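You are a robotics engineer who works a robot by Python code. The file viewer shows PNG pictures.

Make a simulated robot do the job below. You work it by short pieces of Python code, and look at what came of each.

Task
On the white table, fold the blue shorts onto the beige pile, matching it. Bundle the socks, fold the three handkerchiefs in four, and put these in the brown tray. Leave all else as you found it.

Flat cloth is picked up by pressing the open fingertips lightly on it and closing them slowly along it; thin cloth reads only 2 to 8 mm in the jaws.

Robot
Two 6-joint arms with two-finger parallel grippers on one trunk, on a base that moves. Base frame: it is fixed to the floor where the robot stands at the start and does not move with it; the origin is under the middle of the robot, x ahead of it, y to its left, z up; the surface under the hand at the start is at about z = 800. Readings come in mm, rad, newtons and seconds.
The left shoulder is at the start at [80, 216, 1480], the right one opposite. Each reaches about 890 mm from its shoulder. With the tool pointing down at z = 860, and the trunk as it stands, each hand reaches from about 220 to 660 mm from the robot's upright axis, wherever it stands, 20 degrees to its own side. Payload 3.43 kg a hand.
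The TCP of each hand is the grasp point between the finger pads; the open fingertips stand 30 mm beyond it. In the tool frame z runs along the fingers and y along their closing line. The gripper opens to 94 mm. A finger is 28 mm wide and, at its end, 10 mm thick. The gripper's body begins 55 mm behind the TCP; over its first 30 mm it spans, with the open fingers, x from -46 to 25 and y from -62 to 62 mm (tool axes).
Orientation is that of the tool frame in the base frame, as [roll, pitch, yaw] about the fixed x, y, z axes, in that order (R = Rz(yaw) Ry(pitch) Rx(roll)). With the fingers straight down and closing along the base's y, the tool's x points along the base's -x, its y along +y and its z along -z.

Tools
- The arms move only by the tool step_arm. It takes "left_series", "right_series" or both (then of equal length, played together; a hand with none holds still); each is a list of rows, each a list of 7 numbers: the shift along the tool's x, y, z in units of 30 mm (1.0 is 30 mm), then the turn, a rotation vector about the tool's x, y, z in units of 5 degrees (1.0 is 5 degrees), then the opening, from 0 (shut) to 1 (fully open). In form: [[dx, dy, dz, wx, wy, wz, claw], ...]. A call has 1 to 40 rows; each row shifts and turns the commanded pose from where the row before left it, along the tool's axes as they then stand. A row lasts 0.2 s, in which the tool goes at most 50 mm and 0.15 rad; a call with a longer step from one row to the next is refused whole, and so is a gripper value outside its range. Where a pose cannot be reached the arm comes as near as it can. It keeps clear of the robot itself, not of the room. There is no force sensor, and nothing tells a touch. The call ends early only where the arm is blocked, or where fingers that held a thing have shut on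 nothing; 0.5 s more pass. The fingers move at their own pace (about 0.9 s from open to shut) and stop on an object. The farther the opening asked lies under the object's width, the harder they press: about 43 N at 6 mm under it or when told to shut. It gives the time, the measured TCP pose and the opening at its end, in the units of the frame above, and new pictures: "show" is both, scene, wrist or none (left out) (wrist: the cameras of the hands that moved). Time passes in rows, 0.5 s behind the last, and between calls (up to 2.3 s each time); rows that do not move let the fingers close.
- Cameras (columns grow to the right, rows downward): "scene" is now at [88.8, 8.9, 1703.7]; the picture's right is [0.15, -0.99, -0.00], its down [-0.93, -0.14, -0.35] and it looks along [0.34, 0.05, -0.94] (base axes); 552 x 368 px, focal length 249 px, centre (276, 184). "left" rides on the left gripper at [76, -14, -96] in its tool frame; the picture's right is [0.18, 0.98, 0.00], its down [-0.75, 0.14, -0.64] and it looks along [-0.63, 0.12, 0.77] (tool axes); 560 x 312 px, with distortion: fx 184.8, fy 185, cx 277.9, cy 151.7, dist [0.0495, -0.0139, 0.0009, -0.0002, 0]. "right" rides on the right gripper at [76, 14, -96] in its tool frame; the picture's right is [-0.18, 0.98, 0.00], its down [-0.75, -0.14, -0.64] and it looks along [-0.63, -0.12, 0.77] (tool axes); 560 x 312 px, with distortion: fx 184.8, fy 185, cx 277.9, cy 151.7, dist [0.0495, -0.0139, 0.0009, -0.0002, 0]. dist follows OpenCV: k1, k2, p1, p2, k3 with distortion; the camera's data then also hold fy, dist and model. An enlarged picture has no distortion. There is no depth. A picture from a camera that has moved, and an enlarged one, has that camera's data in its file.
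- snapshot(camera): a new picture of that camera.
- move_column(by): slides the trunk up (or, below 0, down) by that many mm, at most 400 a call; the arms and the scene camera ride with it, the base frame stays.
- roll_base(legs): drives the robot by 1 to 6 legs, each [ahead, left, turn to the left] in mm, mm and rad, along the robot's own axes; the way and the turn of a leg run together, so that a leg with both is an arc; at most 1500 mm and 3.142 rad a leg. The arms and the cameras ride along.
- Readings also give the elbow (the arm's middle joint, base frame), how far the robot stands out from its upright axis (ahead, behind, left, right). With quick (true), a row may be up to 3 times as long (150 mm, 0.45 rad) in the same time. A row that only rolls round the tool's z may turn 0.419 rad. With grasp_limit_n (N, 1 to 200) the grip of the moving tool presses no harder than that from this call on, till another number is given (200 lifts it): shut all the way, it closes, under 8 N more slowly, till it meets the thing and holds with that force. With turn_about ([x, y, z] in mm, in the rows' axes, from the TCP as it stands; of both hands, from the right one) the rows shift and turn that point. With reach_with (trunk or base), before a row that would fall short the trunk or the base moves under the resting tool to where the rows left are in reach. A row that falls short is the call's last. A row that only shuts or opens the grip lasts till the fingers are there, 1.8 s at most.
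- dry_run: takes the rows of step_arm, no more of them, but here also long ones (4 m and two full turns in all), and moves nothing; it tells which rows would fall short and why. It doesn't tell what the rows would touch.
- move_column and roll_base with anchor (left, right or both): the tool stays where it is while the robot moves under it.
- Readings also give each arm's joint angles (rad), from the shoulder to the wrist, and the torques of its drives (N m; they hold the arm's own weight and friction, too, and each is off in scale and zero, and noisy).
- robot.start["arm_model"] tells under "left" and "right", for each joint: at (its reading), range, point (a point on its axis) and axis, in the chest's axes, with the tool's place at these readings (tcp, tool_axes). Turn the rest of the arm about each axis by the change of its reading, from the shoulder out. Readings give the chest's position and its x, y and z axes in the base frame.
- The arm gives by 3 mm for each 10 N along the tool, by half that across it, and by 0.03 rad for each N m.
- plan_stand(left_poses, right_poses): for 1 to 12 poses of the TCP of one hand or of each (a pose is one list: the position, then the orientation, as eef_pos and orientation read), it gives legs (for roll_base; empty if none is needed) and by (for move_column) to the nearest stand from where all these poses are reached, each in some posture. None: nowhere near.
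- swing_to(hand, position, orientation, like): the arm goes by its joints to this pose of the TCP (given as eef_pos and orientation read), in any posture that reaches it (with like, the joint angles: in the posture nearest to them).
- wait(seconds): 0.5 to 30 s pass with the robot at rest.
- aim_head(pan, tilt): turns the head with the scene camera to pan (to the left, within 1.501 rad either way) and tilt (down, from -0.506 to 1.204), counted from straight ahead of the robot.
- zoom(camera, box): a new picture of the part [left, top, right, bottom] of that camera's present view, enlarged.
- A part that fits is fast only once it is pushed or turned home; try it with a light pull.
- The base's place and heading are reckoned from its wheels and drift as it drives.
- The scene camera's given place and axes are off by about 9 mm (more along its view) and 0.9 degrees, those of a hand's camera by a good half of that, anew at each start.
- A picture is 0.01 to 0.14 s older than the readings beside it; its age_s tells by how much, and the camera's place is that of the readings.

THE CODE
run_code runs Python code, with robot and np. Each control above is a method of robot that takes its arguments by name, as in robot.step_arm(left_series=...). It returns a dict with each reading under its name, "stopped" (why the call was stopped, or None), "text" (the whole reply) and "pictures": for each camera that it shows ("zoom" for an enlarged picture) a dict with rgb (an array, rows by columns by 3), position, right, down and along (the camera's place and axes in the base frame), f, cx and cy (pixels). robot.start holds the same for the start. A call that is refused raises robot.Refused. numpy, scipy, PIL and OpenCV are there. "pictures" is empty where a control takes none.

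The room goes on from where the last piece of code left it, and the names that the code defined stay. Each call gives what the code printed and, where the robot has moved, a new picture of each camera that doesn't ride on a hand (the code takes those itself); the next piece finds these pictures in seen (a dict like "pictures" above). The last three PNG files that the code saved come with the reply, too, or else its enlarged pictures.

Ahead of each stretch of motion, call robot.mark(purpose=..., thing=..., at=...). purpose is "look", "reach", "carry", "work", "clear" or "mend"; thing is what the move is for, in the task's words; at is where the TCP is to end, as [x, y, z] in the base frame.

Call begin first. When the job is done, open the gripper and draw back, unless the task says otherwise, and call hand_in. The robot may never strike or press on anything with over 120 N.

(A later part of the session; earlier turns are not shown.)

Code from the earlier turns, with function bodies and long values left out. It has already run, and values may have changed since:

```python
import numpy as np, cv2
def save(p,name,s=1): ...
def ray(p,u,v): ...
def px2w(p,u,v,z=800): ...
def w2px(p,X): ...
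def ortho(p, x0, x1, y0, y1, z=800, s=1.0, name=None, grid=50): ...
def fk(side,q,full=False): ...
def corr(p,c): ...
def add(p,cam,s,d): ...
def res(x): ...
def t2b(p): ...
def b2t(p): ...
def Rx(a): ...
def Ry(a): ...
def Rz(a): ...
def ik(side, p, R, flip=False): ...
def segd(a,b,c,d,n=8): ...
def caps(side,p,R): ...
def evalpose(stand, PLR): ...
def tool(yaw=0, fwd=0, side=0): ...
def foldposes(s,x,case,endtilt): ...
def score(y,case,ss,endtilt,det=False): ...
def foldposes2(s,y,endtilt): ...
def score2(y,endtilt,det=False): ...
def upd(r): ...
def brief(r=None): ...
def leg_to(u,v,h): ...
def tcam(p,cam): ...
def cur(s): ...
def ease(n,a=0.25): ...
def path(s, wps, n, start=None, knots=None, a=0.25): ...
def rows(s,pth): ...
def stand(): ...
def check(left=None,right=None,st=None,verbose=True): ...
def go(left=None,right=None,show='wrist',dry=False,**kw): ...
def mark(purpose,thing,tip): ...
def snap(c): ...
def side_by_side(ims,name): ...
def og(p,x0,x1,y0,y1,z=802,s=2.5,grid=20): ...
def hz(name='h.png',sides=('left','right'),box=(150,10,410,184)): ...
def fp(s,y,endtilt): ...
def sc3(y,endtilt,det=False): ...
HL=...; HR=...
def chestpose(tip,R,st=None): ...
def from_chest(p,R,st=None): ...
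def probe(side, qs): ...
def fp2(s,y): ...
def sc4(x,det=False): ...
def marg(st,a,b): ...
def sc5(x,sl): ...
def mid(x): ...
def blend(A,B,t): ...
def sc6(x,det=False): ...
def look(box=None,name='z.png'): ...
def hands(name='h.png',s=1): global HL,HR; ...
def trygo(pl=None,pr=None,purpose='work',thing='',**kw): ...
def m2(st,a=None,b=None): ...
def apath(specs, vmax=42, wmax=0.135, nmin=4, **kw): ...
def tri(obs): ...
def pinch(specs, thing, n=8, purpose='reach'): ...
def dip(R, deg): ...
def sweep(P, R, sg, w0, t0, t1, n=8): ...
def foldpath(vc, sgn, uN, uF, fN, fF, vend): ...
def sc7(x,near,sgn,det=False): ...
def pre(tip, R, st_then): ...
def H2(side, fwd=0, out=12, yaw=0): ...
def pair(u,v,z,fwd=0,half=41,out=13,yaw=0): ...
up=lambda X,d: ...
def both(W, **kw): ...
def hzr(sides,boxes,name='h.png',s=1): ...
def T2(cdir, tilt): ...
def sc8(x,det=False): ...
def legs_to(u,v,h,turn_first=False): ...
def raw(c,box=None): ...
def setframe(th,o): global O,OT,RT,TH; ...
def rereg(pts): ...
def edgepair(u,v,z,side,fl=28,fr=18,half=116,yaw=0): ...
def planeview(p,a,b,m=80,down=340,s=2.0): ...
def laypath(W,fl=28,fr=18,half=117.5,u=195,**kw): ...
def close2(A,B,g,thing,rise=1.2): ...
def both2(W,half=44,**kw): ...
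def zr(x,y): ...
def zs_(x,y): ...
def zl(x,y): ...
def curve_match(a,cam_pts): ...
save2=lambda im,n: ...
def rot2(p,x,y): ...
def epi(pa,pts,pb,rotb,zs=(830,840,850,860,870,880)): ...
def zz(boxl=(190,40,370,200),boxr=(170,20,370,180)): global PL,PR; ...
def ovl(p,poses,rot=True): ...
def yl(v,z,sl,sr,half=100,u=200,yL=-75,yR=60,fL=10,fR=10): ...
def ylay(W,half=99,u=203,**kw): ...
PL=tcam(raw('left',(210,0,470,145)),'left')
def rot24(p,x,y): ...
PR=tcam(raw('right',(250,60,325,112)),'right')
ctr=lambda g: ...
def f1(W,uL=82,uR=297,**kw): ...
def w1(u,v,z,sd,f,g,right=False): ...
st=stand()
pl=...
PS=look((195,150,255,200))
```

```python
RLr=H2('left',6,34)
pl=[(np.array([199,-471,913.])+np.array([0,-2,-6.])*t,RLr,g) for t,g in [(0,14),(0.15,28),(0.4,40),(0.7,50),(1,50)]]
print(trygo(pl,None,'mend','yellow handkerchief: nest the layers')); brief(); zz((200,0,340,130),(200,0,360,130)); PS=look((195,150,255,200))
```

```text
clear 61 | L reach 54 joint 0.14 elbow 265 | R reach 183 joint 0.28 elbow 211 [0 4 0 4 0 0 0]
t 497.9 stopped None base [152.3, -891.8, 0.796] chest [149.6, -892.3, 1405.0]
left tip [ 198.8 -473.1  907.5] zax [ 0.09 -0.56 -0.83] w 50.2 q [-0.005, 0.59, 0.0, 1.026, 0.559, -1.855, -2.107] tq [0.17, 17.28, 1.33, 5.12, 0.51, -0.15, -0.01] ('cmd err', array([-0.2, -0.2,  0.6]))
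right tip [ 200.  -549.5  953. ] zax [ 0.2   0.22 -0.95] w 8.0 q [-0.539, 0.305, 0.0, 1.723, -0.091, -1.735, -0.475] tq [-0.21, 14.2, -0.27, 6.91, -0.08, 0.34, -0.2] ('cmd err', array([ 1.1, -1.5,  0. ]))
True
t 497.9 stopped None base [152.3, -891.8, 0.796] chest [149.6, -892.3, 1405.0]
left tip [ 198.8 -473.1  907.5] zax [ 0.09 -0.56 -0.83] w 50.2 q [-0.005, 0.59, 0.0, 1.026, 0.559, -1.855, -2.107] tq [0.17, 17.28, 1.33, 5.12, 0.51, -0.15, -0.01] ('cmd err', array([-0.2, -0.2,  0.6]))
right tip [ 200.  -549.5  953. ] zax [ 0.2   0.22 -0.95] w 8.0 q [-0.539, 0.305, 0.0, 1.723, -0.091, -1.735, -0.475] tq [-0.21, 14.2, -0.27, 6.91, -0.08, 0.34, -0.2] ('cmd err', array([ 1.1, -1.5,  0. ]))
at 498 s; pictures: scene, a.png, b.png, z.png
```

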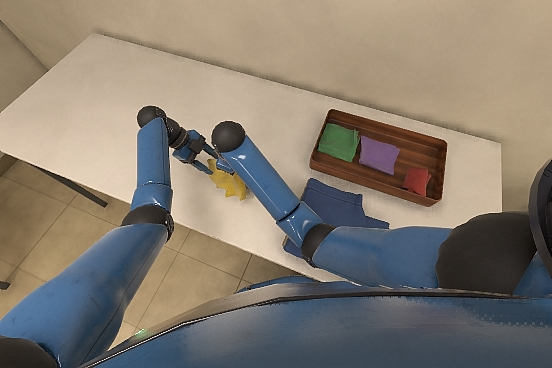

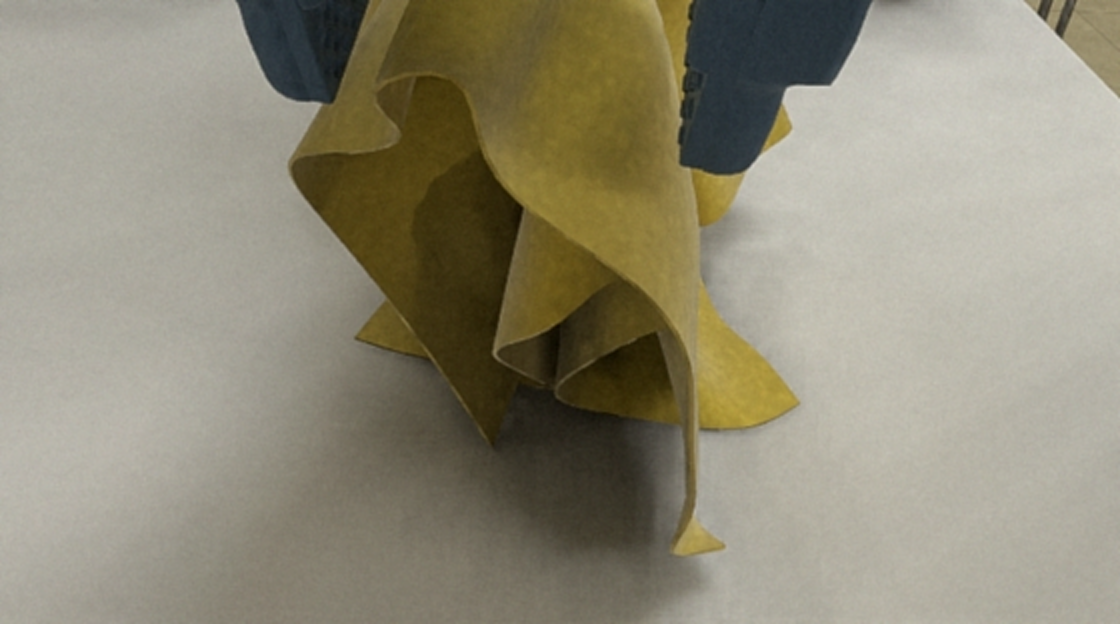

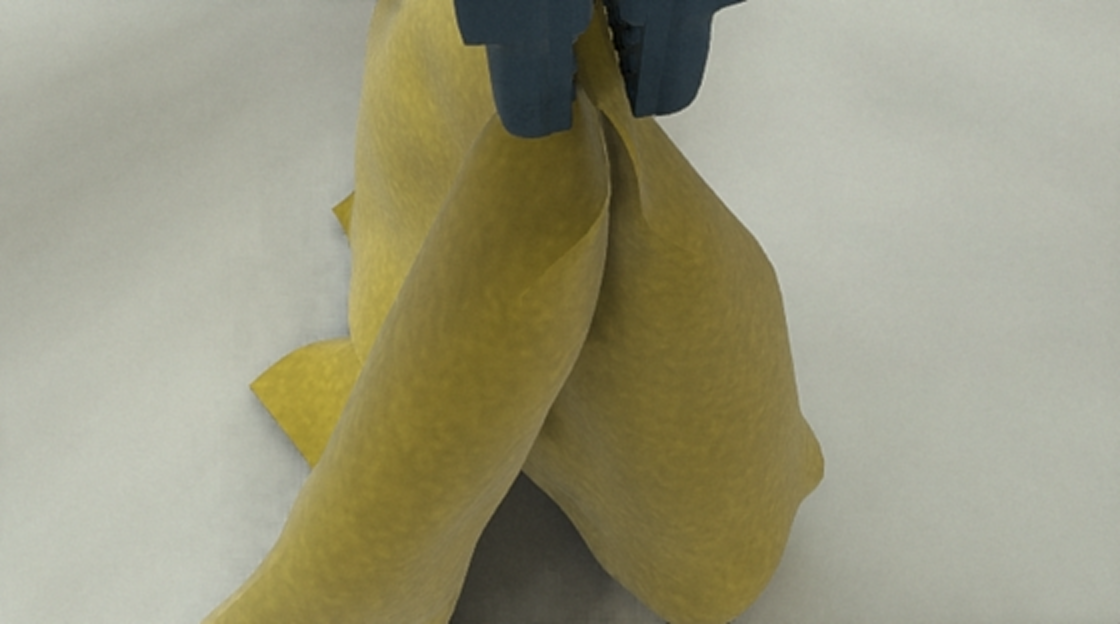

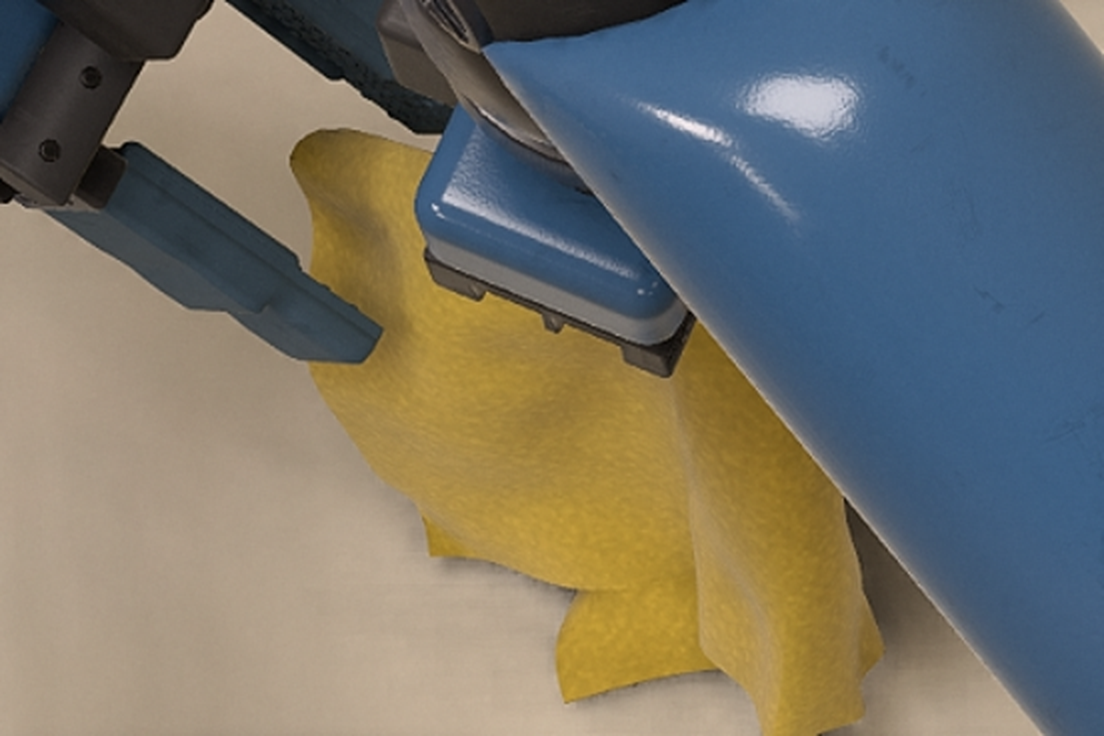

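```python
print(PL['position'])
for nm,q in [('inner apex',(497,355)),('outer apex',(430,75)),('far knee',(290,165)),('outer far corner',(492,445))]:
    print(nm,[(px2w(PL,*rot2(PL,*q),z).round().tolist(),round(np.linalg.norm(px2w(PL,*rot2(PL,*q),z)-[200,-572,948]))) for z in (930,910,890,870,850,830)])
print('outer near corner',tri([(PL,*rot2(PL,725,545)),(PR,*rot2(PR,332,210)),(PS,430/2,556/2)]).round(),'inner near',tri([(PL,*rot2(PL,800,403)),(PR,*rot2(PR,250,386)),(PS,567/2,702/2)]).round(),'inner far',px2w(PL,*rot2(PL,356,338),802).round())
print('outer apex',tri([(PL,*rot2(PL,378,92)),(PS,292/2,158/2)]).round())
for p,o_,f in [((200,-480,870),45,6),((200,-480,870),55,6),((200,-490,870),60,0),((185,-510,920),55,10),((185,-510,920),65,10),((185,-490,990),40,15)]:
    print(p,o_,m2(st,(np.array(p,float),H2('left',f,o_)),(np.array([190,-580,1005.]),H2('right',12,25))))
```

```text
[ 175.02320254 -342.09340437  969.27918939]
inner apex [([183.0, -383.0, 930.0], 190), ([187.0, -404.0, 910.0], 172), ([191.0, -425.0, 890.0], 158), ([195.0, -446.0, 870.0], 148), ([199.0, -467.0, 850.0], 143), ([203.0, -488.0, 830.0], 145)]
outer apex [([195.0, -415.0, 930.0], 158), ([205.0, -453.0, 910.0], 125), ([216.0, -490.0, 890.0], 102), ([226.0, -527.0, 870.0], 94), ([236.0, -564.0, 850.0], 105), ([247.0, -602.0, 830.0], 130)]
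far knee [([202.0, -399.0, 930.0], 174), ([216.0, -429.0, 910.0], 149), ([230.0, -458.0, 890.0], 131), ([243.0, -487.0, 870.0], 123), ([257.0, -516.0, 850.0], 126), ([271.0, -545.0, 830.0], 140)]
outer far corner [([182.0, -378.0, 930.0], 196), ([186.0, -396.0, 910.0], 181), ([189.0, -414.0, 890.0], 169), ([193.0, -432.0, 870.0], 161), ([197.0, -450.0, 850.0], 157), ([200.0, -468.0, 830.0], 158)]
outer near corner [ 161. -475.  807.] inner near [ 141. -521.  797.] inner far [ 244. -518.  802.]
outer apex [ 207. -442.  912.]
(200, -480, 870) 45 cl 145 l reach 3 joint 0.34 elb 320 q[ 0.03  0.8   0.41  0.66 -1.67 -2.34] | r reach 264 joint 0.28 elb 194 q[-0.47  0.17  2.04  0.03 -1.73 -0.52]
(200, -480, 870) 55 cl 161 l reach -29 joint 0.18 elb 340 q[ 0.06  0.87  0.22  0.76 -1.72 -2.43] | r reach 264 joint 0.28 elb 194 q[-0.47  0.17  2.04  0.03 -1.73 -0.52]
(200, -490, 870) 60 cl 155 l reach -49 joint 0.18 elb 337 q[ 0.05  0.86  0.22  0.78 -1.8  -2.34] | r reach 264 joint 0.28 elb 194 q[-0.47  0.17  2.04  0.03 -1.73 -0.52]
(185, -510, 920) 55 cl 119 l reach 29 joint 0.09 elb 274 q[ 0.05  0.63  0.8   0.85 -1.91 -2.22] | r reach 264 joint 0.28 elb 194 q[-0.47  0.17  2.04  0.03 -1.73 -0.52]
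(185, -510, 920) 65 cl 132 l reach -5 joint 0.17 elb 340 q[ 0.07  0.87  0.22  0.89 -1.83 -2.47] | r reach 264 joint 0.28 elb 194 q[-0.47  0.17  2.04  0.03 -1.73 -0.52]
(185, -490, 990) 40 cl 92 l reach 110 joint -0.02 elb 245 q[ 0.04  0.5   1.37  0.78 -2.03 -2.01] | r reach 264 joint 0.28 elb 194 q[-0.47  0.17  2.04  0.03 -1.73 -0.52]
at 498 s; pictures: none, as the robot has not moved
```

```python
PLa=PL
zz((130,0,400,150),(150,0,420,150)); PS=look((195,160,265,215))
```

```text
at 498 s; pictures: a.png, b.png, z.png
```

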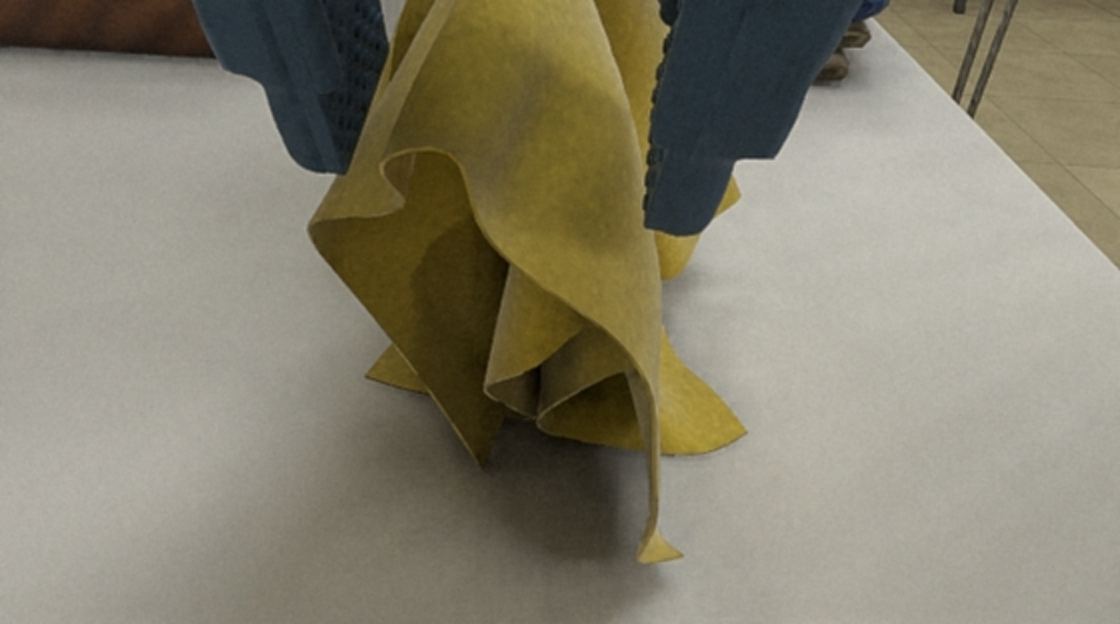

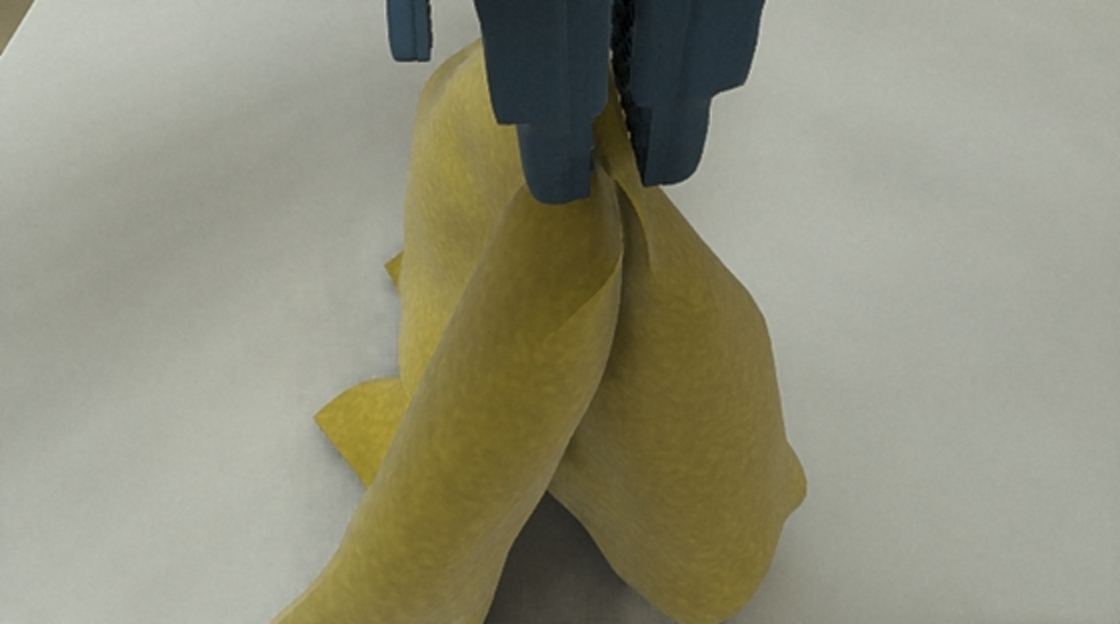

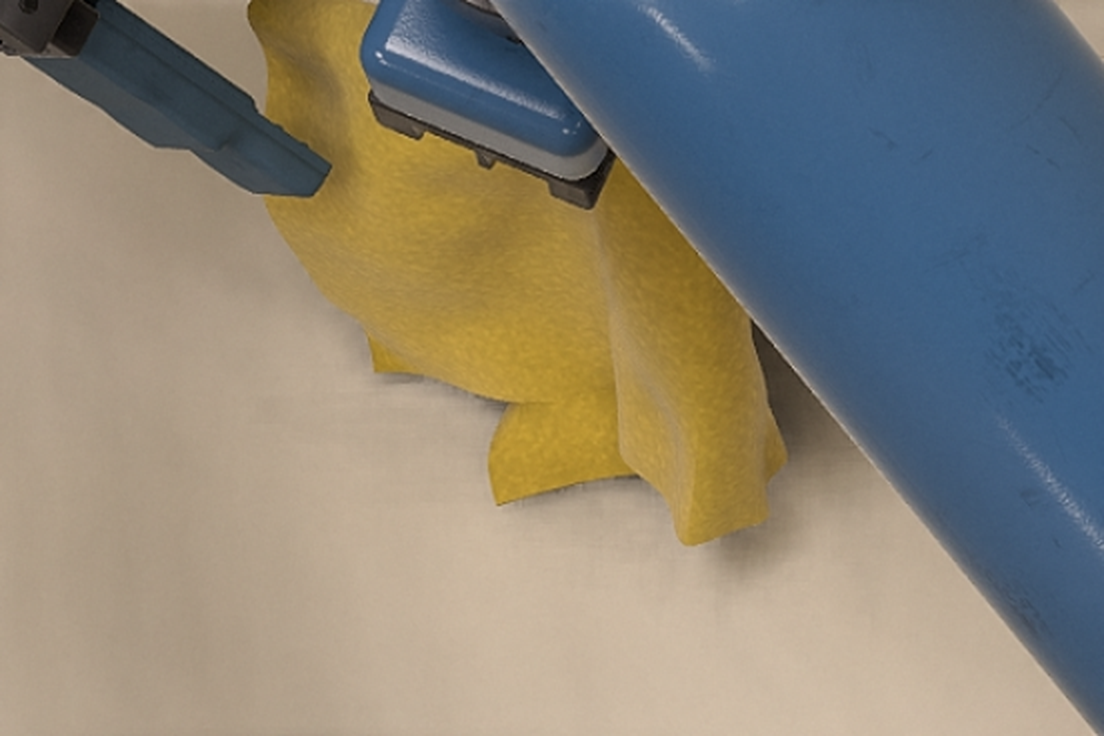

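```python
Rr=[(np.array([226,-552,932.]),H2('right',6,13),0),(np.array([222,-554,922.]),H2('right',6,13),0),(np.array([176,-566,884.]),H2('right',10,16),0)]
L=[(np.array([198,-450,936.]),H2('left',6,32),60),(np.array([197,-448,934.]),H2('left',6,31),64),(np.array([180,-452,905.]),H2('left',4,26),76)]
pl,pr=apath({'left':L,'right':Rr},knots=[0,.36,.48,1],vmax=11,nmin=12,a=0.15)
print(trygo(pl,pr,'mend','yellow handkerchief: set the strip back down')); brief(); hands(); zz((130,0,400,150),(150,0,420,150)); PS=look((190,145,290,230))
```

```text
clear 61 | L reach 55 joint 0.09 elbow 253 | R reach 156 joint 0.28 elbow 194 [ 0  0  5 14  6  0 14]
t 501.3 stopped None base [152.3, -891.8, 0.796] chest [149.6, -892.3, 1405.1]
left tip [ 180.1 -452.1  905.5] zax [ 0.06 -0.44 -0.9 ] w 75.1 q [-0.002, 0.538, 0.0, 1.161, 0.433, -1.887, -2.096] tq [0.84, 16.83, 0.98, 6.05, 0.35, -0.11, 0.02] ('cmd err', array([ 0.1, -0. ,  0.5]))
right tip [ 177.  -567.2  883.9] zax [ 0.16  0.28 -0.95] w 8.0 q [-0.541, 0.169, 0.0, 1.684, -0.035, -1.529, -0.456] tq [-0.59, 11.36, -0.36, 7.41, -0.07, 0.32, -0.13] ('cmd err', array([ 1.2, -1.2, -0.1]))
True
t 501.3 stopped None base [152.3, -891.8, 0.796] chest [149.6, -892.3, 1405.1]
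left tip [ 180.1 -452.1  905.5] zax [ 0.06 -0.44 -0.9 ] w 75.1 q [-0.002, 0.538, 0.0, 1.161, 0.433, -1.887, -2.096] tq [0.84, 16.83, 0.98, 6.05, 0.35, -0.11, 0.02] ('cmd err', array([ 0.1, -0. ,  0.5]))
right tip [ 177.  -567.2  883.9] zax [ 0.16  0.28 -0.95] w 8.0 q [-0.541, 0.169, 0.0, 1.684, -0.035, -1.529, -0.456] tq [-0.59, 11.36, -0.36, 7.41, -0.07, 0.32, -0.13] ('cmd err', array([ 1.2, -1.2, -0.1]))
at 501 s; pictures: scene, a.png, b.png, z.png
```

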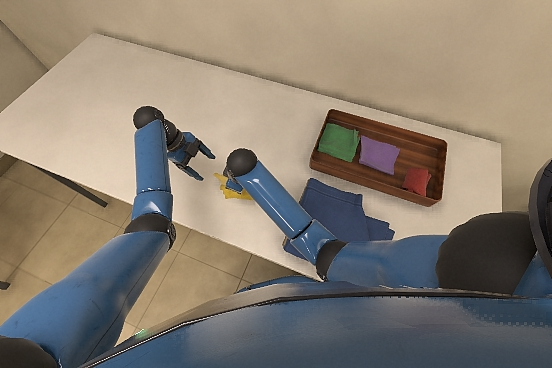

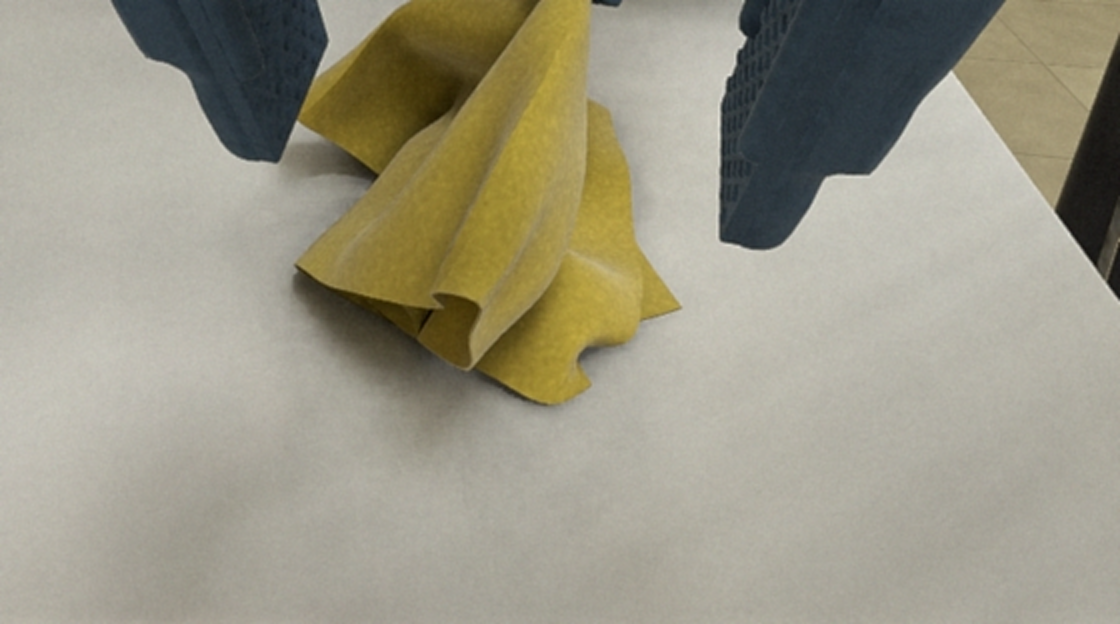

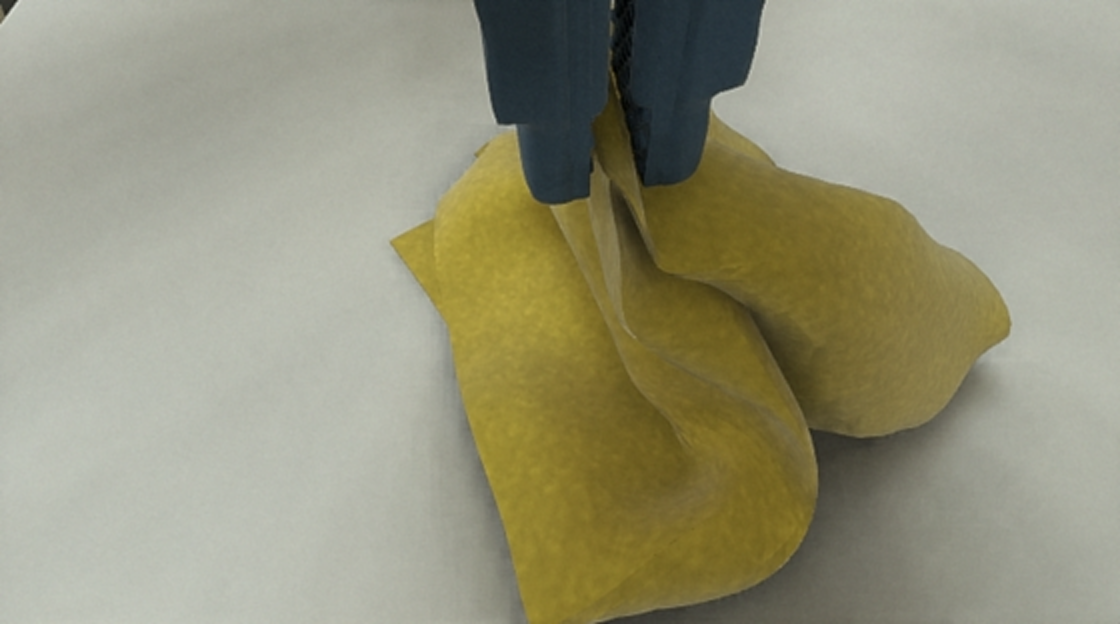

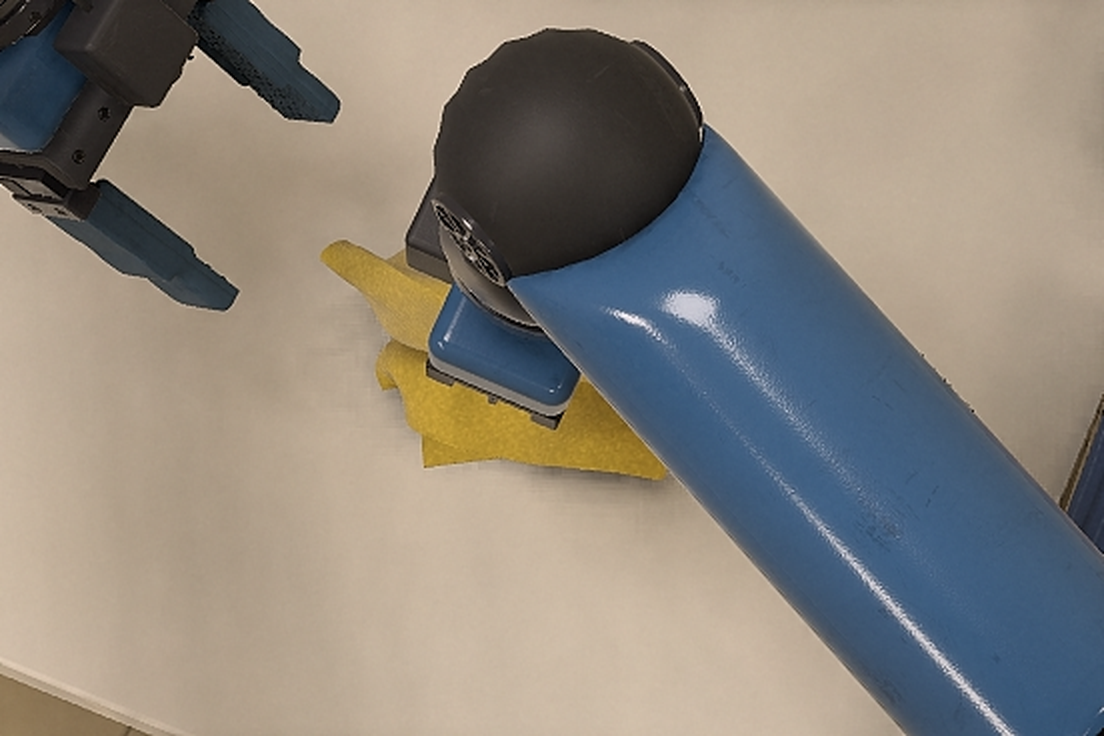

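```python
side_by_side([og(PS,60,320,-700,-420,z=802,s=2.5),og(HL,60,320,-700,-420,z=802,s=2.5),og(HR,60,320,-700,-420,z=802,s=2.5)],'c.png')
st=stand()
for pR,RR_ in [((245,-575,838),H2('right',-10,16)),((245,-575,838),H2('right',-25,16)),((245,-575,838),H2('right',-10,35))]:
    for pL,RL_ in [((168,-612,808),tool(0,30,0)),((168,-612,808),tool(0,30,-15)),((168,-612,808),tool(0,40,-10)),((168,-612,808),tool(0,20,-25))]:
        print(pR,pL,m2(st,(np.array(pL,float),RL_),(np.array(pR,float),RR_)))
```

```text
(245, -575, 838) (168, -612, 808) cl 30 l reach 170 joint 0.49 elb 181 q[-0.48 -0.07  1.66  0.07 -1.07 -0.15] | r reach 89 joint 0.49 elb 221 q[-0.26  0.37  1.25  0.31 -1.52 -0.68]
(245, -575, 838) (168, -612, 808) cl 31 l reach 158 joint 0.65 elb 182 q[-0.32 -0.04  1.61  0.4  -1.14 -0.3 ] | r reach 89 joint 0.49 elb 221 q[-0.26  0.37  1.25  0.31 -1.52 -0.68]
(245, -575, 838) (168, -612, 808) cl 45 l reach 166 joint 0.61 elb 181 q[-0.36 -0.14  1.65  0.38 -0.88 -0.33] | r reach 89 joint 0.49 elb 221 q[-0.26  0.37  1.25  0.31 -1.52 -0.68]
(245, -575, 838) (168, -612, 808) cl 21 l reach 128 joint 0.63 elb 188 q[-0.25  0.09  1.47  0.52 -1.38 -0.33] | r reach 89 joint 0.49 elb 221 q[-0.26  0.37  1.25  0.31 -1.52 -0.68]
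(245, -575, 838) (168, -612, 808) cl 56 l reach 170 joint 0.49 elb 181 q[-0.48 -0.07  1.66  0.07 -1.07 -0.15] | r reach 47 joint 0.42 elb 248 q[-0.18  0.51  0.97  0.5  -1.59 -0.74]
(245, -575, 838) (168, -612, 808) cl 58 l reach 158 joint 0.65 elb 182 q[-0.32 -0.04  1.61  0.4  -1.14 -0.3 ] | r reach 47 joint 0.42 elb 248 q[-0.18  0.51  0.97  0.5  -1.59 -0.74]
(245, -575, 838) (168, -612, 808) cl 72 l reach 166 joint 0.61 elb 181 q[-0.36 -0.14  1.65  0.38 -0.88 -0.33] | r reach 47 joint 0.42 elb 248 q[-0.18  0.51  0.97  0.5  -1.59 -0.74]
(245, -575, 838) (168, -612, 808) cl 47 l reach 128 joint 0.63 elb 188 q[-0.25  0.09  1.47  0.52 -1.38 -0.33] | r reach 47 joint 0.42 elb 248 q[-0.18  0.51  0.97  0.5  -1.59 -0.74]
(245, -575, 838) (168, -612, 808) cl 22 l reach 170 joint 0.49 elb 181 q[-0.48 -0.07  1.66  0.07 -1.07 -0.15] | r reach 112 joint 0.72 elb 199 q[-0.16  0.21  1.38  0.56 -1.29 -0.82]
(245, -575, 838) (168, -612, 808) cl 30 l reach 158 joint 0.65 elb 182 q[-0.32 -0.04  1.61  0.4  -1.14 -0.3 ] | r reach 112 joint 0.72 elb 199 q[-0.16  0.21  1.38  0.56 -1.29 -0.82]
(245, -575, 838) (168, -612, 808) cl 41 l reach 166 joint 0.61 elb 181 q[-0.36 -0.14  1.65  0.38 -0.88 -0.33] | r reach 112 joint 0.72 elb 199 q[-0.16  0.21  1.38  0.56 -1.29 -0.82]
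(245, -575, 838) (168, -612, 808) cl 23 l reach 128 joint 0.63 elb 188 q[-0.25  0.09  1.47  0.52 -1.38 -0.33] | r reach 112 joint 0.72 elb 199 q[-0.16  0.21  1.38  0.56 -1.29 -0.82]
at 501 s; pictures: none, as the robot has not moved
```

```python
im=np.hstack([og(p,60,320,-700,-420,z=802,s=2.2) for p in (PS,HL,HR)]); save2(im,'d.png')
```

```text
at 501 s; pictures: d.png
```

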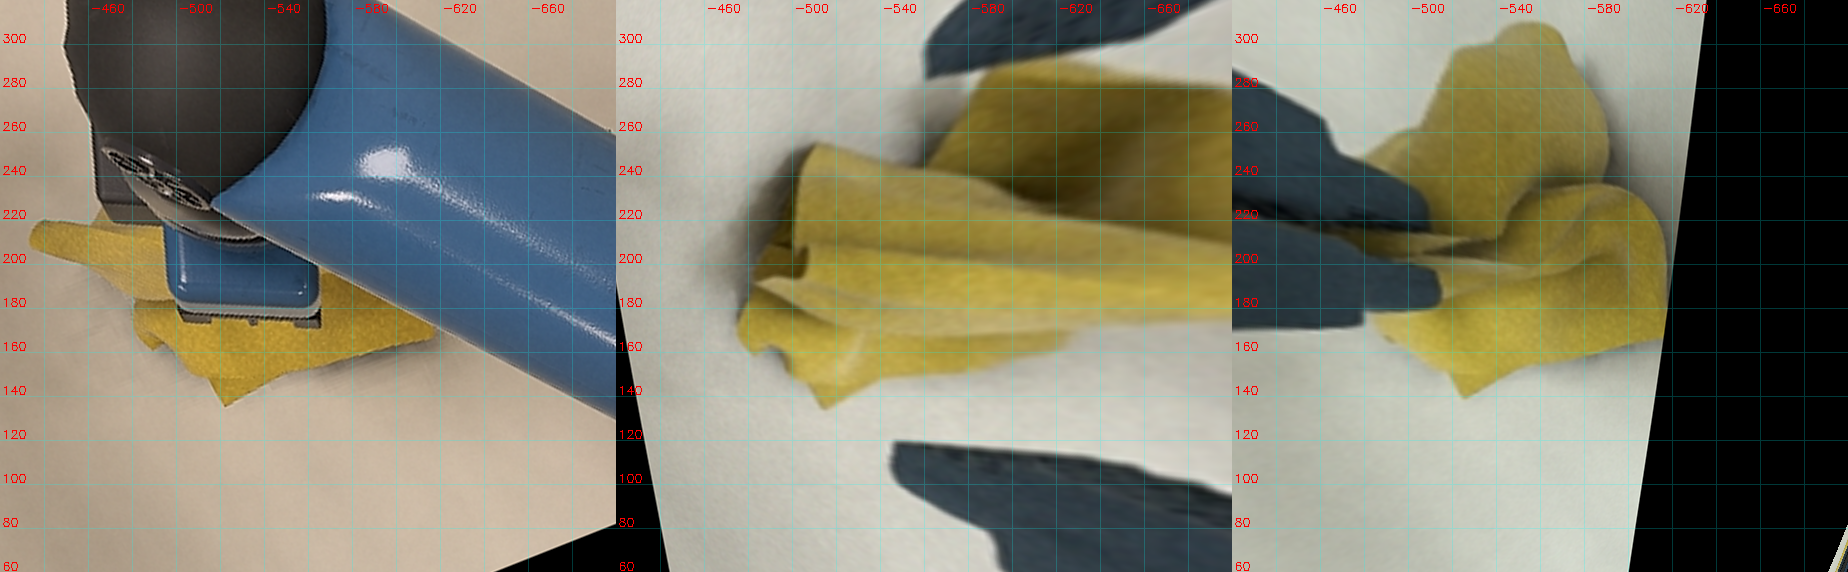

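```python
Rr=[(np.array([222,-570,868.]),H2('right',-2,16),0),(np.array([262,-574,840.]),H2('right',-12,16),0),(np.array([266,-574,837.]),H2('right',-14,16),0)]
L=[(np.array([160,-470,905.]),tool(-65,12,-24),66),(np.array([138,-535,890.]),tool(-25,24,-18),54),(np.array([140,-590,868.]),tool(0,30,-12),48)]
pl,pr=apath({'left':L,'right':Rr},knots=[0,.3,.68,1],vmax=20,nmin=12,a=0.2)
M=check(pl,pr)
if M[:,[2,5]].min()>0.0 and M[:,0].min()>12:
    print(trygo(pl,pr,'mend','yellow handkerchief: spread the strip again')); brief(); hands(); zz((110,0,450,190),(110,0,450,190))
    save2(np.hstack([og(p,100,400,-700,-420,z=802,s=2.0) for p in (snap('scene'),HL,HR)]),'d.png')
```

```text
clear 72 | L reach 76 joint 0.12 elbow 181 | R reach 66 joint 0.43 elbow 195 [16  0  0 15 16  0  0]
clear 72 | L reach 76 joint 0.12 elbow 181 | R reach 66 joint 0.43 elbow 195 [16  0  0 15 16  0  0]
t 505.1 stopped None base [152.3, -891.7, 0.796] chest [149.7, -892.3, 1405.1]
left tip [ 140.5 -589.9  868.3] zax [ 0.5  -0.18 -0.84] w 48.3 q [-0.264, -0.108, 0.0, 1.876, 0.358, -1.328, -0.297] tq [0.85, 6.77, 1.4, 7.14, 0.44, 0.41, -0.03] ('cmd err', array([0.4, 0.1, 0.2]))
right tip [ 267.2 -575.4  837.1] zax [-0.23  0.28 -0.93] w 8.0 q [-0.201, 0.456, 0.0, 1.108, 0.368, -1.527, -0.74] tq [-0.18, 16.13, -0.32, 6.9, 0.4, 0.02, -0.19] ('cmd err', array([ 1.2, -1.4,  0.1]))
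True
t 505.1 stopped None base [152.3, -891.7, 0.796] chest [149.7, -892.3, 1405.1]
left tip [ 140.5 -589.9  868.3] zax [ 0.5  -0.18 -0.84] w 48.3 q [-0.264, -0.108, 0.0, 1.876, 0.358, -1.328, -0.297] tq [0.85, 6.77, 1.4, 7.14, 0.44, 0.41, -0.03] ('cmd err', array([0.4, 0.1, 0.2]))
right tip [ 267.2 -575.4  837.1] zax [-0.23  0.28 -0.93] w 8.0 q [-0.201, 0.456, 0.0, 1.108, 0.368, -1.527, -0.74] tq [-0.18, 16.13, -0.32, 6.9, 0.4, 0.02, -0.19] ('cmd err', array([ 1.2, -1.4,  0.1]))
at 505 s; pictures: scene, a.png, b.png, d.png
```

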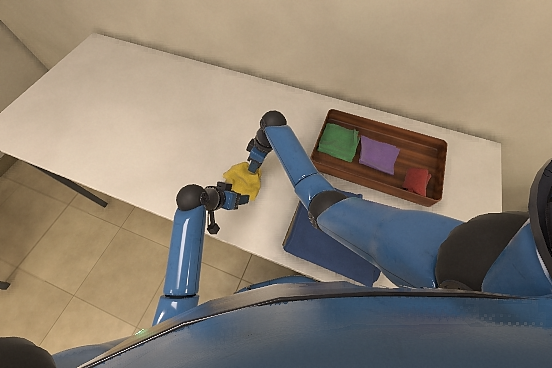

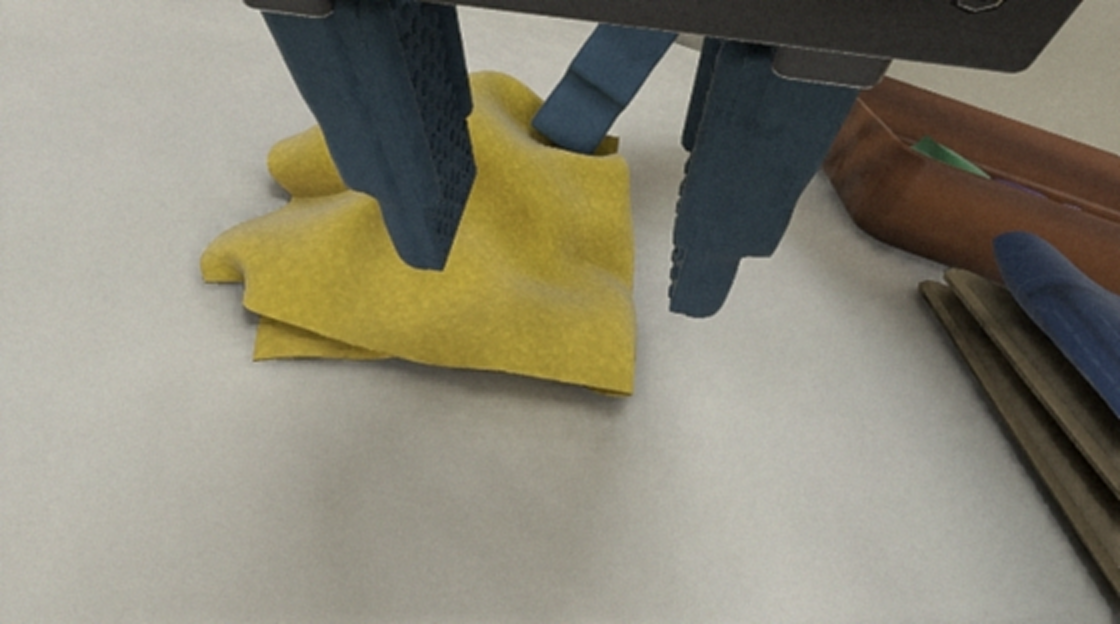

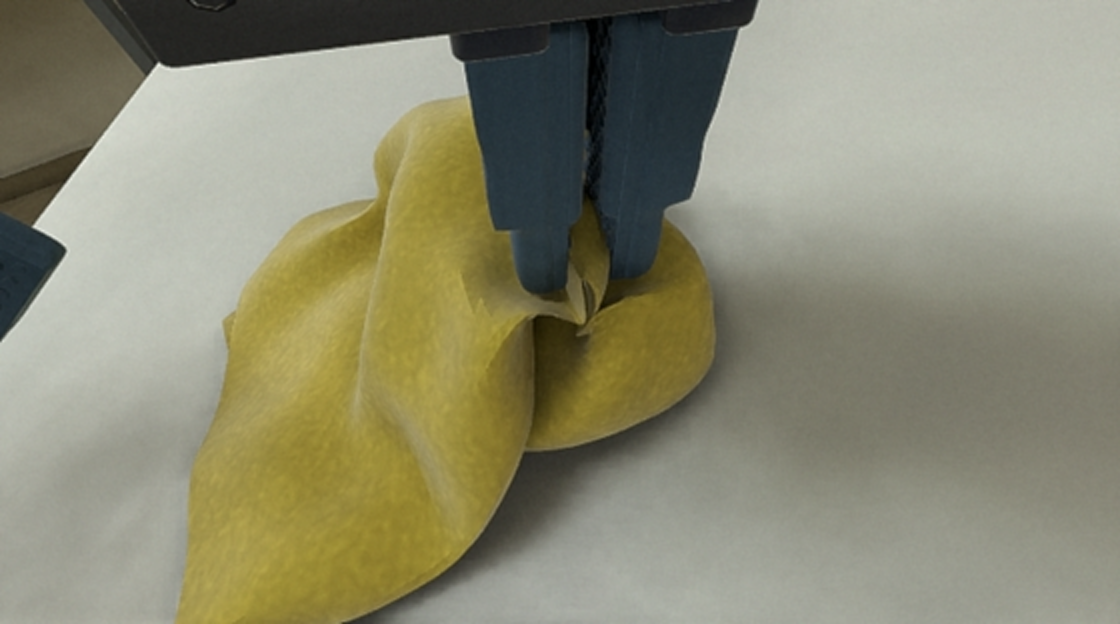

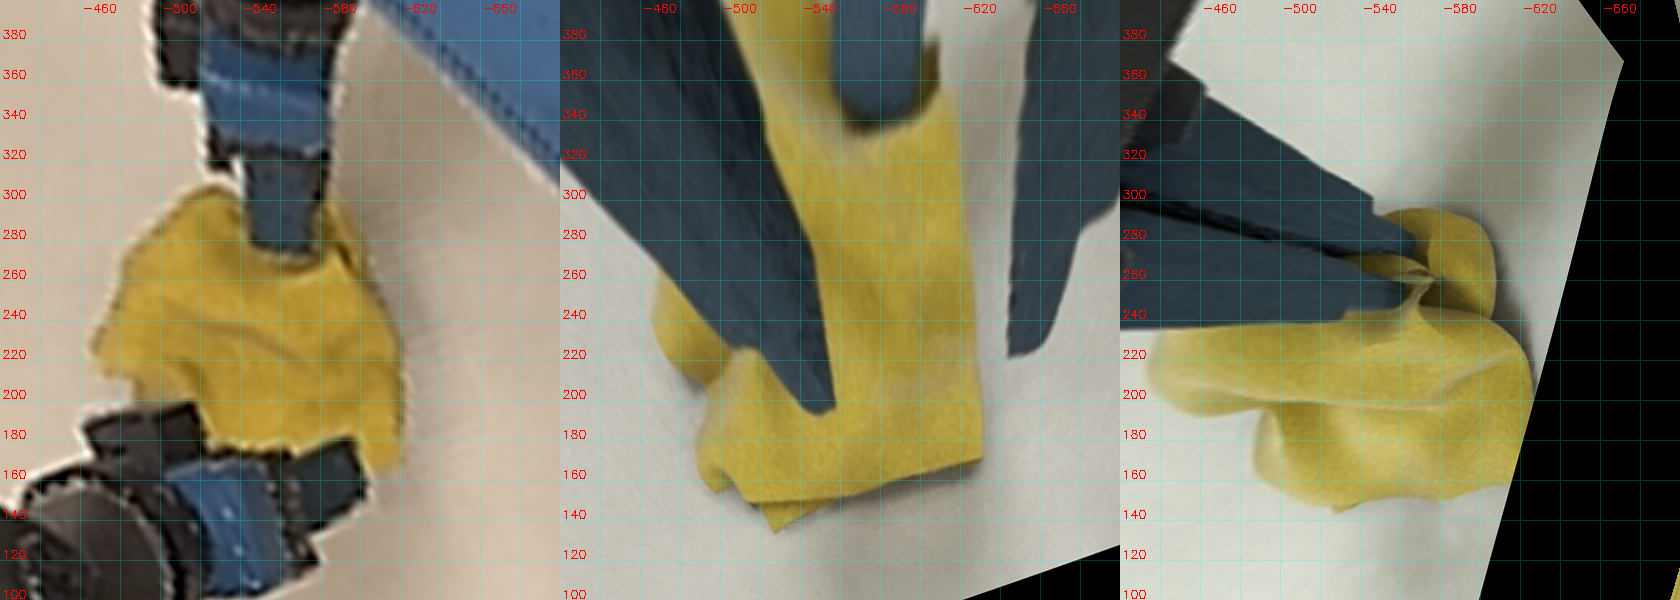

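```python
Rr=[(np.array([266,-576,838.]),H2('right',-14,16),30),(np.array([276,-590,866.]),H2('right',-12,18),40),(np.array([300,-670,905.]),H2('right',-5,26),44)]
L=[(np.array([140,-588,870.]),tool(-14,28,-12),48),(np.array([150,-590,872.]),tool(-42,20,-10),46),(np.array([192,-606,862.]),T2(-83,8),44)]
pl,pr=apath({'left':L,'right':Rr},knots=[0,.28,.52,1],vmax=22,nmin=14,a=0.15)
M=check(pl,pr)
if M[:,[2,5]].min()>0.0 and M[:,0].min()>12:
    print(trygo(pl,pr,'mend','yellow handkerchief: reach the folded corner')); brief(); hands(); zz((110,0,450,190),(250,0,560,173))
    save2(np.hstack([og(p,100,400,-700,-420,z=805,s=2.0) for p in (snap('scene'),HL,HR)]),'d.png')
```

```text
clear 55 | L reach 120 joint 0.25 elbow 181 | R reach 66 joint 0.34 elbow 197 [12 18 18  1  0 18 18]
clear 55 | L reach 120 joint 0.25 elbow 181 | R reach 66 joint 0.34 elbow 197 [12 18 18  1  0 18 18]
t 509.4 stopped None base [152.3, -891.8, 0.796] chest [149.6, -892.4, 1405.0]
left tip [ 192.5 -606.5  861.9] zax [ 0.01 -0.14 -0.99] w 45.2 q [-0.436, 0.333, 0.0, 1.417, 0.141, -1.759, -1.588] tq [0.62, 14.4, 1.18, 5.97, 0.11, 0.07, 0.03] ('cmd err', array([ 0.6, -0.5, -0.1]))
right tip [ 301.4 -671.2  905.6] zax [-0.08  0.44 -0.9 ] w 44.0 q [0.017, 0.197, 0.0, 1.676, 0.422, -1.669, -0.876] tq [-0.27, 12.85, -0.24, 6.38, 0.42, 0.21, -0.17] ('cmd err', array([ 1.5, -1.2,  0.6]))
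True
t 509.4 stopped None base [152.3, -891.8, 0.796] chest [149.6, -892.4, 1405.0]
left tip [ 192.5 -606.5  861.9] zax [ 0.01 -0.14 -0.99] w 45.2 q [-0.436, 0.333, 0.0, 1.417, 0.141, -1.759, -1.588] tq [0.62, 14.4, 1.18, 5.97, 0.11, 0.07, 0.03] ('cmd err', array([ 0.6, -0.5, -0.1]))
right tip [ 301.4 -671.2  905.6] zax [-0.08  0.44 -0.9 ] w 44.0 q [0.017, 0.197, 0.0, 1.676, 0.422, -1.669, -0.876] tq [-0.27, 12.85, -0.24, 6.38, 0.42, 0.21, -0.17] ('cmd err', array([ 1.5, -1.2,  0.6]))
at 509 s; pictures: scene, a.png, b.png, d.png
```

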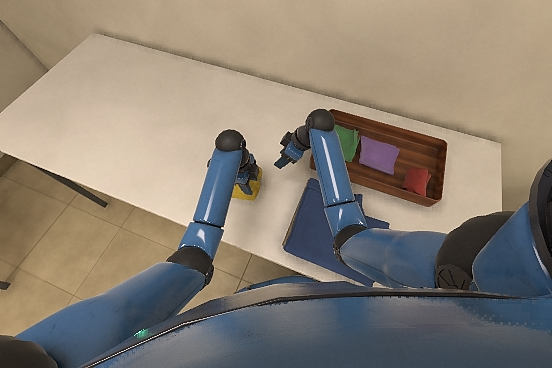

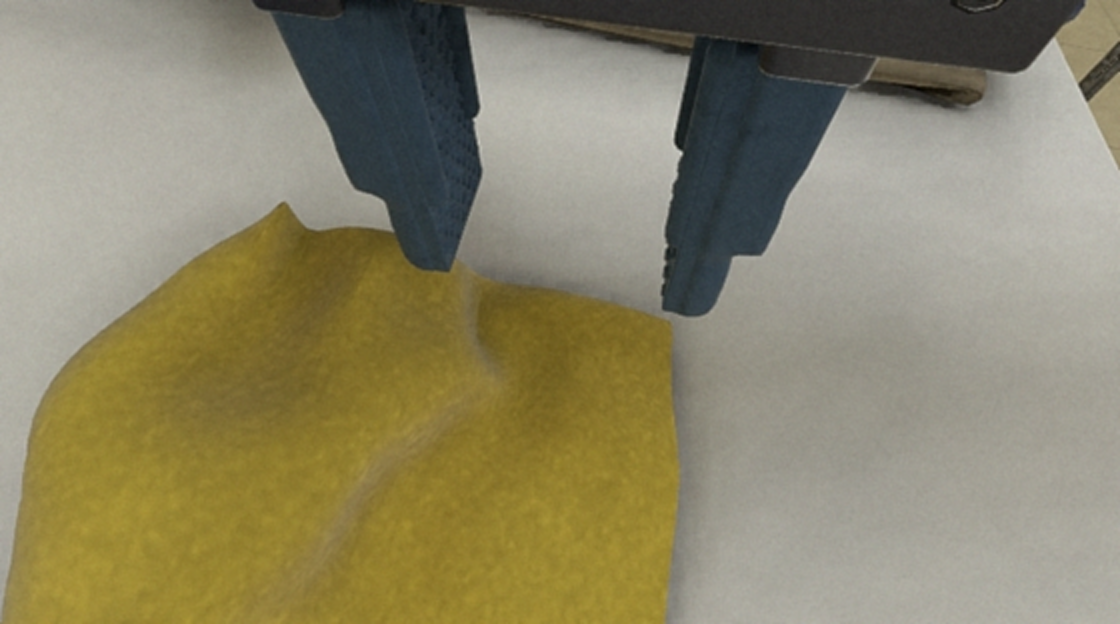

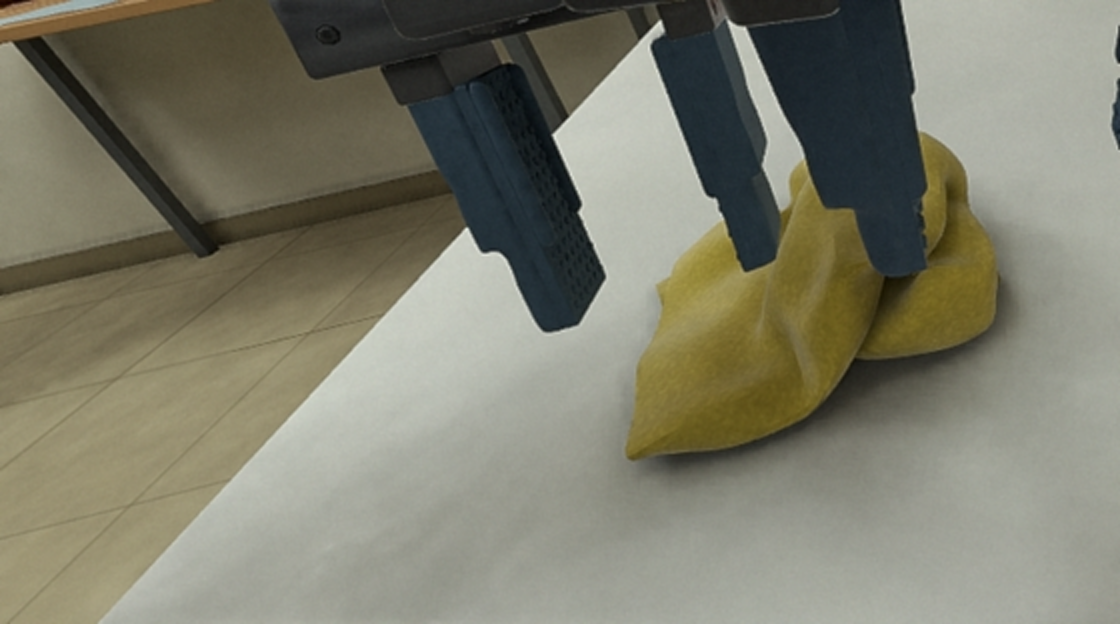

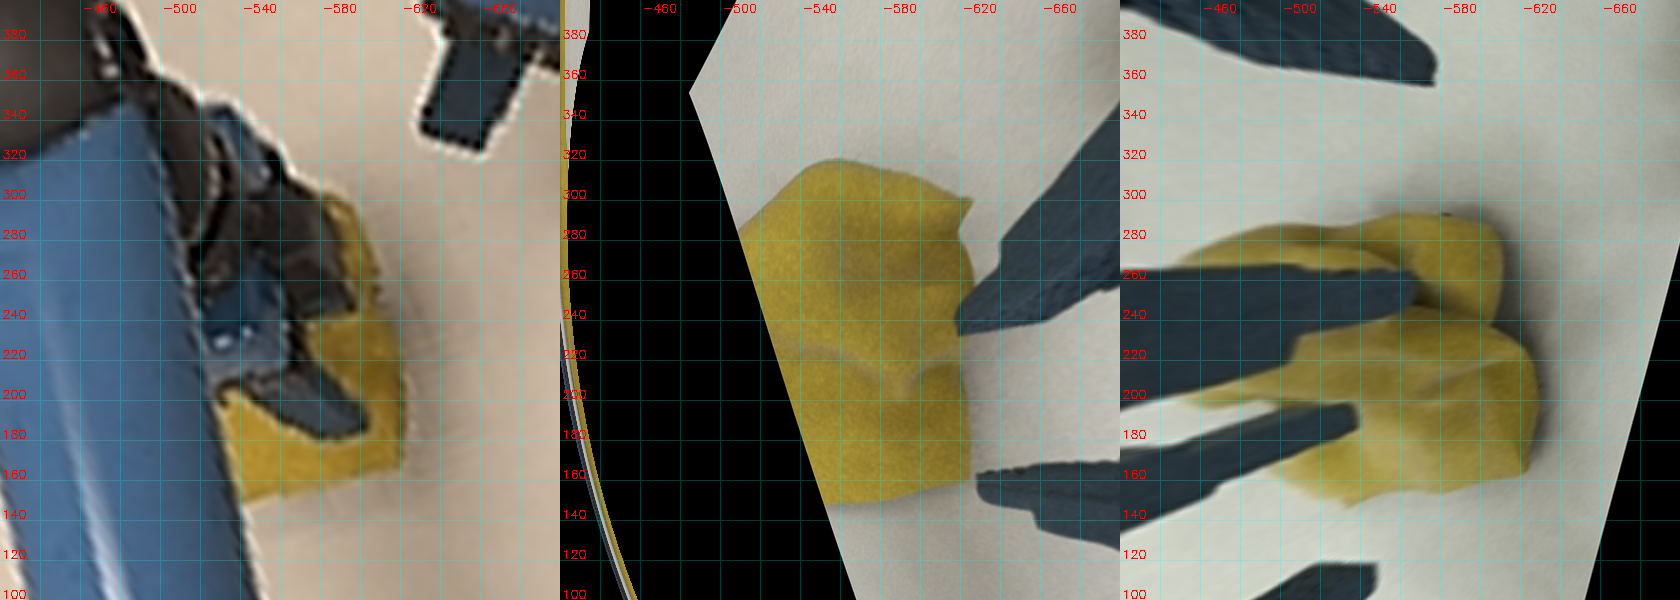

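```python
RC=T2(-89,2); PC=np.array([192,-613,800.4])
pl,_=apath({'left':[(PC+[-2,0,22],RC,37),(PC,RC,37)]},vmax=16,nmin=6,knots=[0,.6,1])
pl+=[(PC+[0,0,1.5*t],RC,37*(1-t)) for t in [.25,.5,.75,1,1]]
print(trygo(pl,None,'mend','yellow handkerchief: pinch the folded corner')); brief(); zz((190,30,370,170),(280,20,460,130))
```

```text
clear 50 | L reach 85 joint 0.27 elbow 213 | R reach 173 joint 0.34 elbow 197 [9 5 0 2 0 0 0]
t 512.9 stopped None base [152.3, -891.7, 0.796] chest [149.6, -892.5, 1405.0]
left tip [ 192.2 -613.5  803.1] zax [-0.   -0.04 -1.  ] w 2.7 q [-0.503, 0.333, 0.0, 1.239, 0.033, -1.576, -1.656] tq [0.12, 12.43, 0.9, 6.0, 0.09, -0.02, -0.03] ('cmd err', array([ 0.3, -0.5,  1.2]))
right tip [ 301.5 -671.2  905.6] zax [-0.08  0.44 -0.9 ] w 44.0 q [0.017, 0.199, 0.0, 1.676, 0.422, -1.669, -0.876] tq [-0.11, 12.28, -0.31, 6.75, 0.48, 0.21, -0.19] ('cmd err', array([ 1.6, -1.1,  0.6]))
True
t 512.9 stopped None base [152.3, -891.7, 0.796] chest [149.6, -892.5, 1405.0]
left tip [ 192.2 -613.5  803.1] zax [-0.   -0.04 -1.  ] w 2.7 q [-0.503, 0.333, 0.0, 1.239, 0.033, -1.576, -1.656] tq [0.12, 12.43, 0.9, 6.0, 0.09, -0.02, -0.03] ('cmd err', array([ 0.3, -0.5,  1.2]))
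right tip [ 301.5 -671.2  905.6] zax [-0.08  0.44 -0.9 ] w 44.0 q [0.017, 0.199, 0.0, 1.676, 0.422, -1.669, -0.876] tq [-0.11, 12.28, -0.31, 6.75, 0.48, 0.21, -0.19] ('cmd err', array([ 1.6, -1.1,  0.6]))
at 513 s; pictures: scene, a.png, b.png
```

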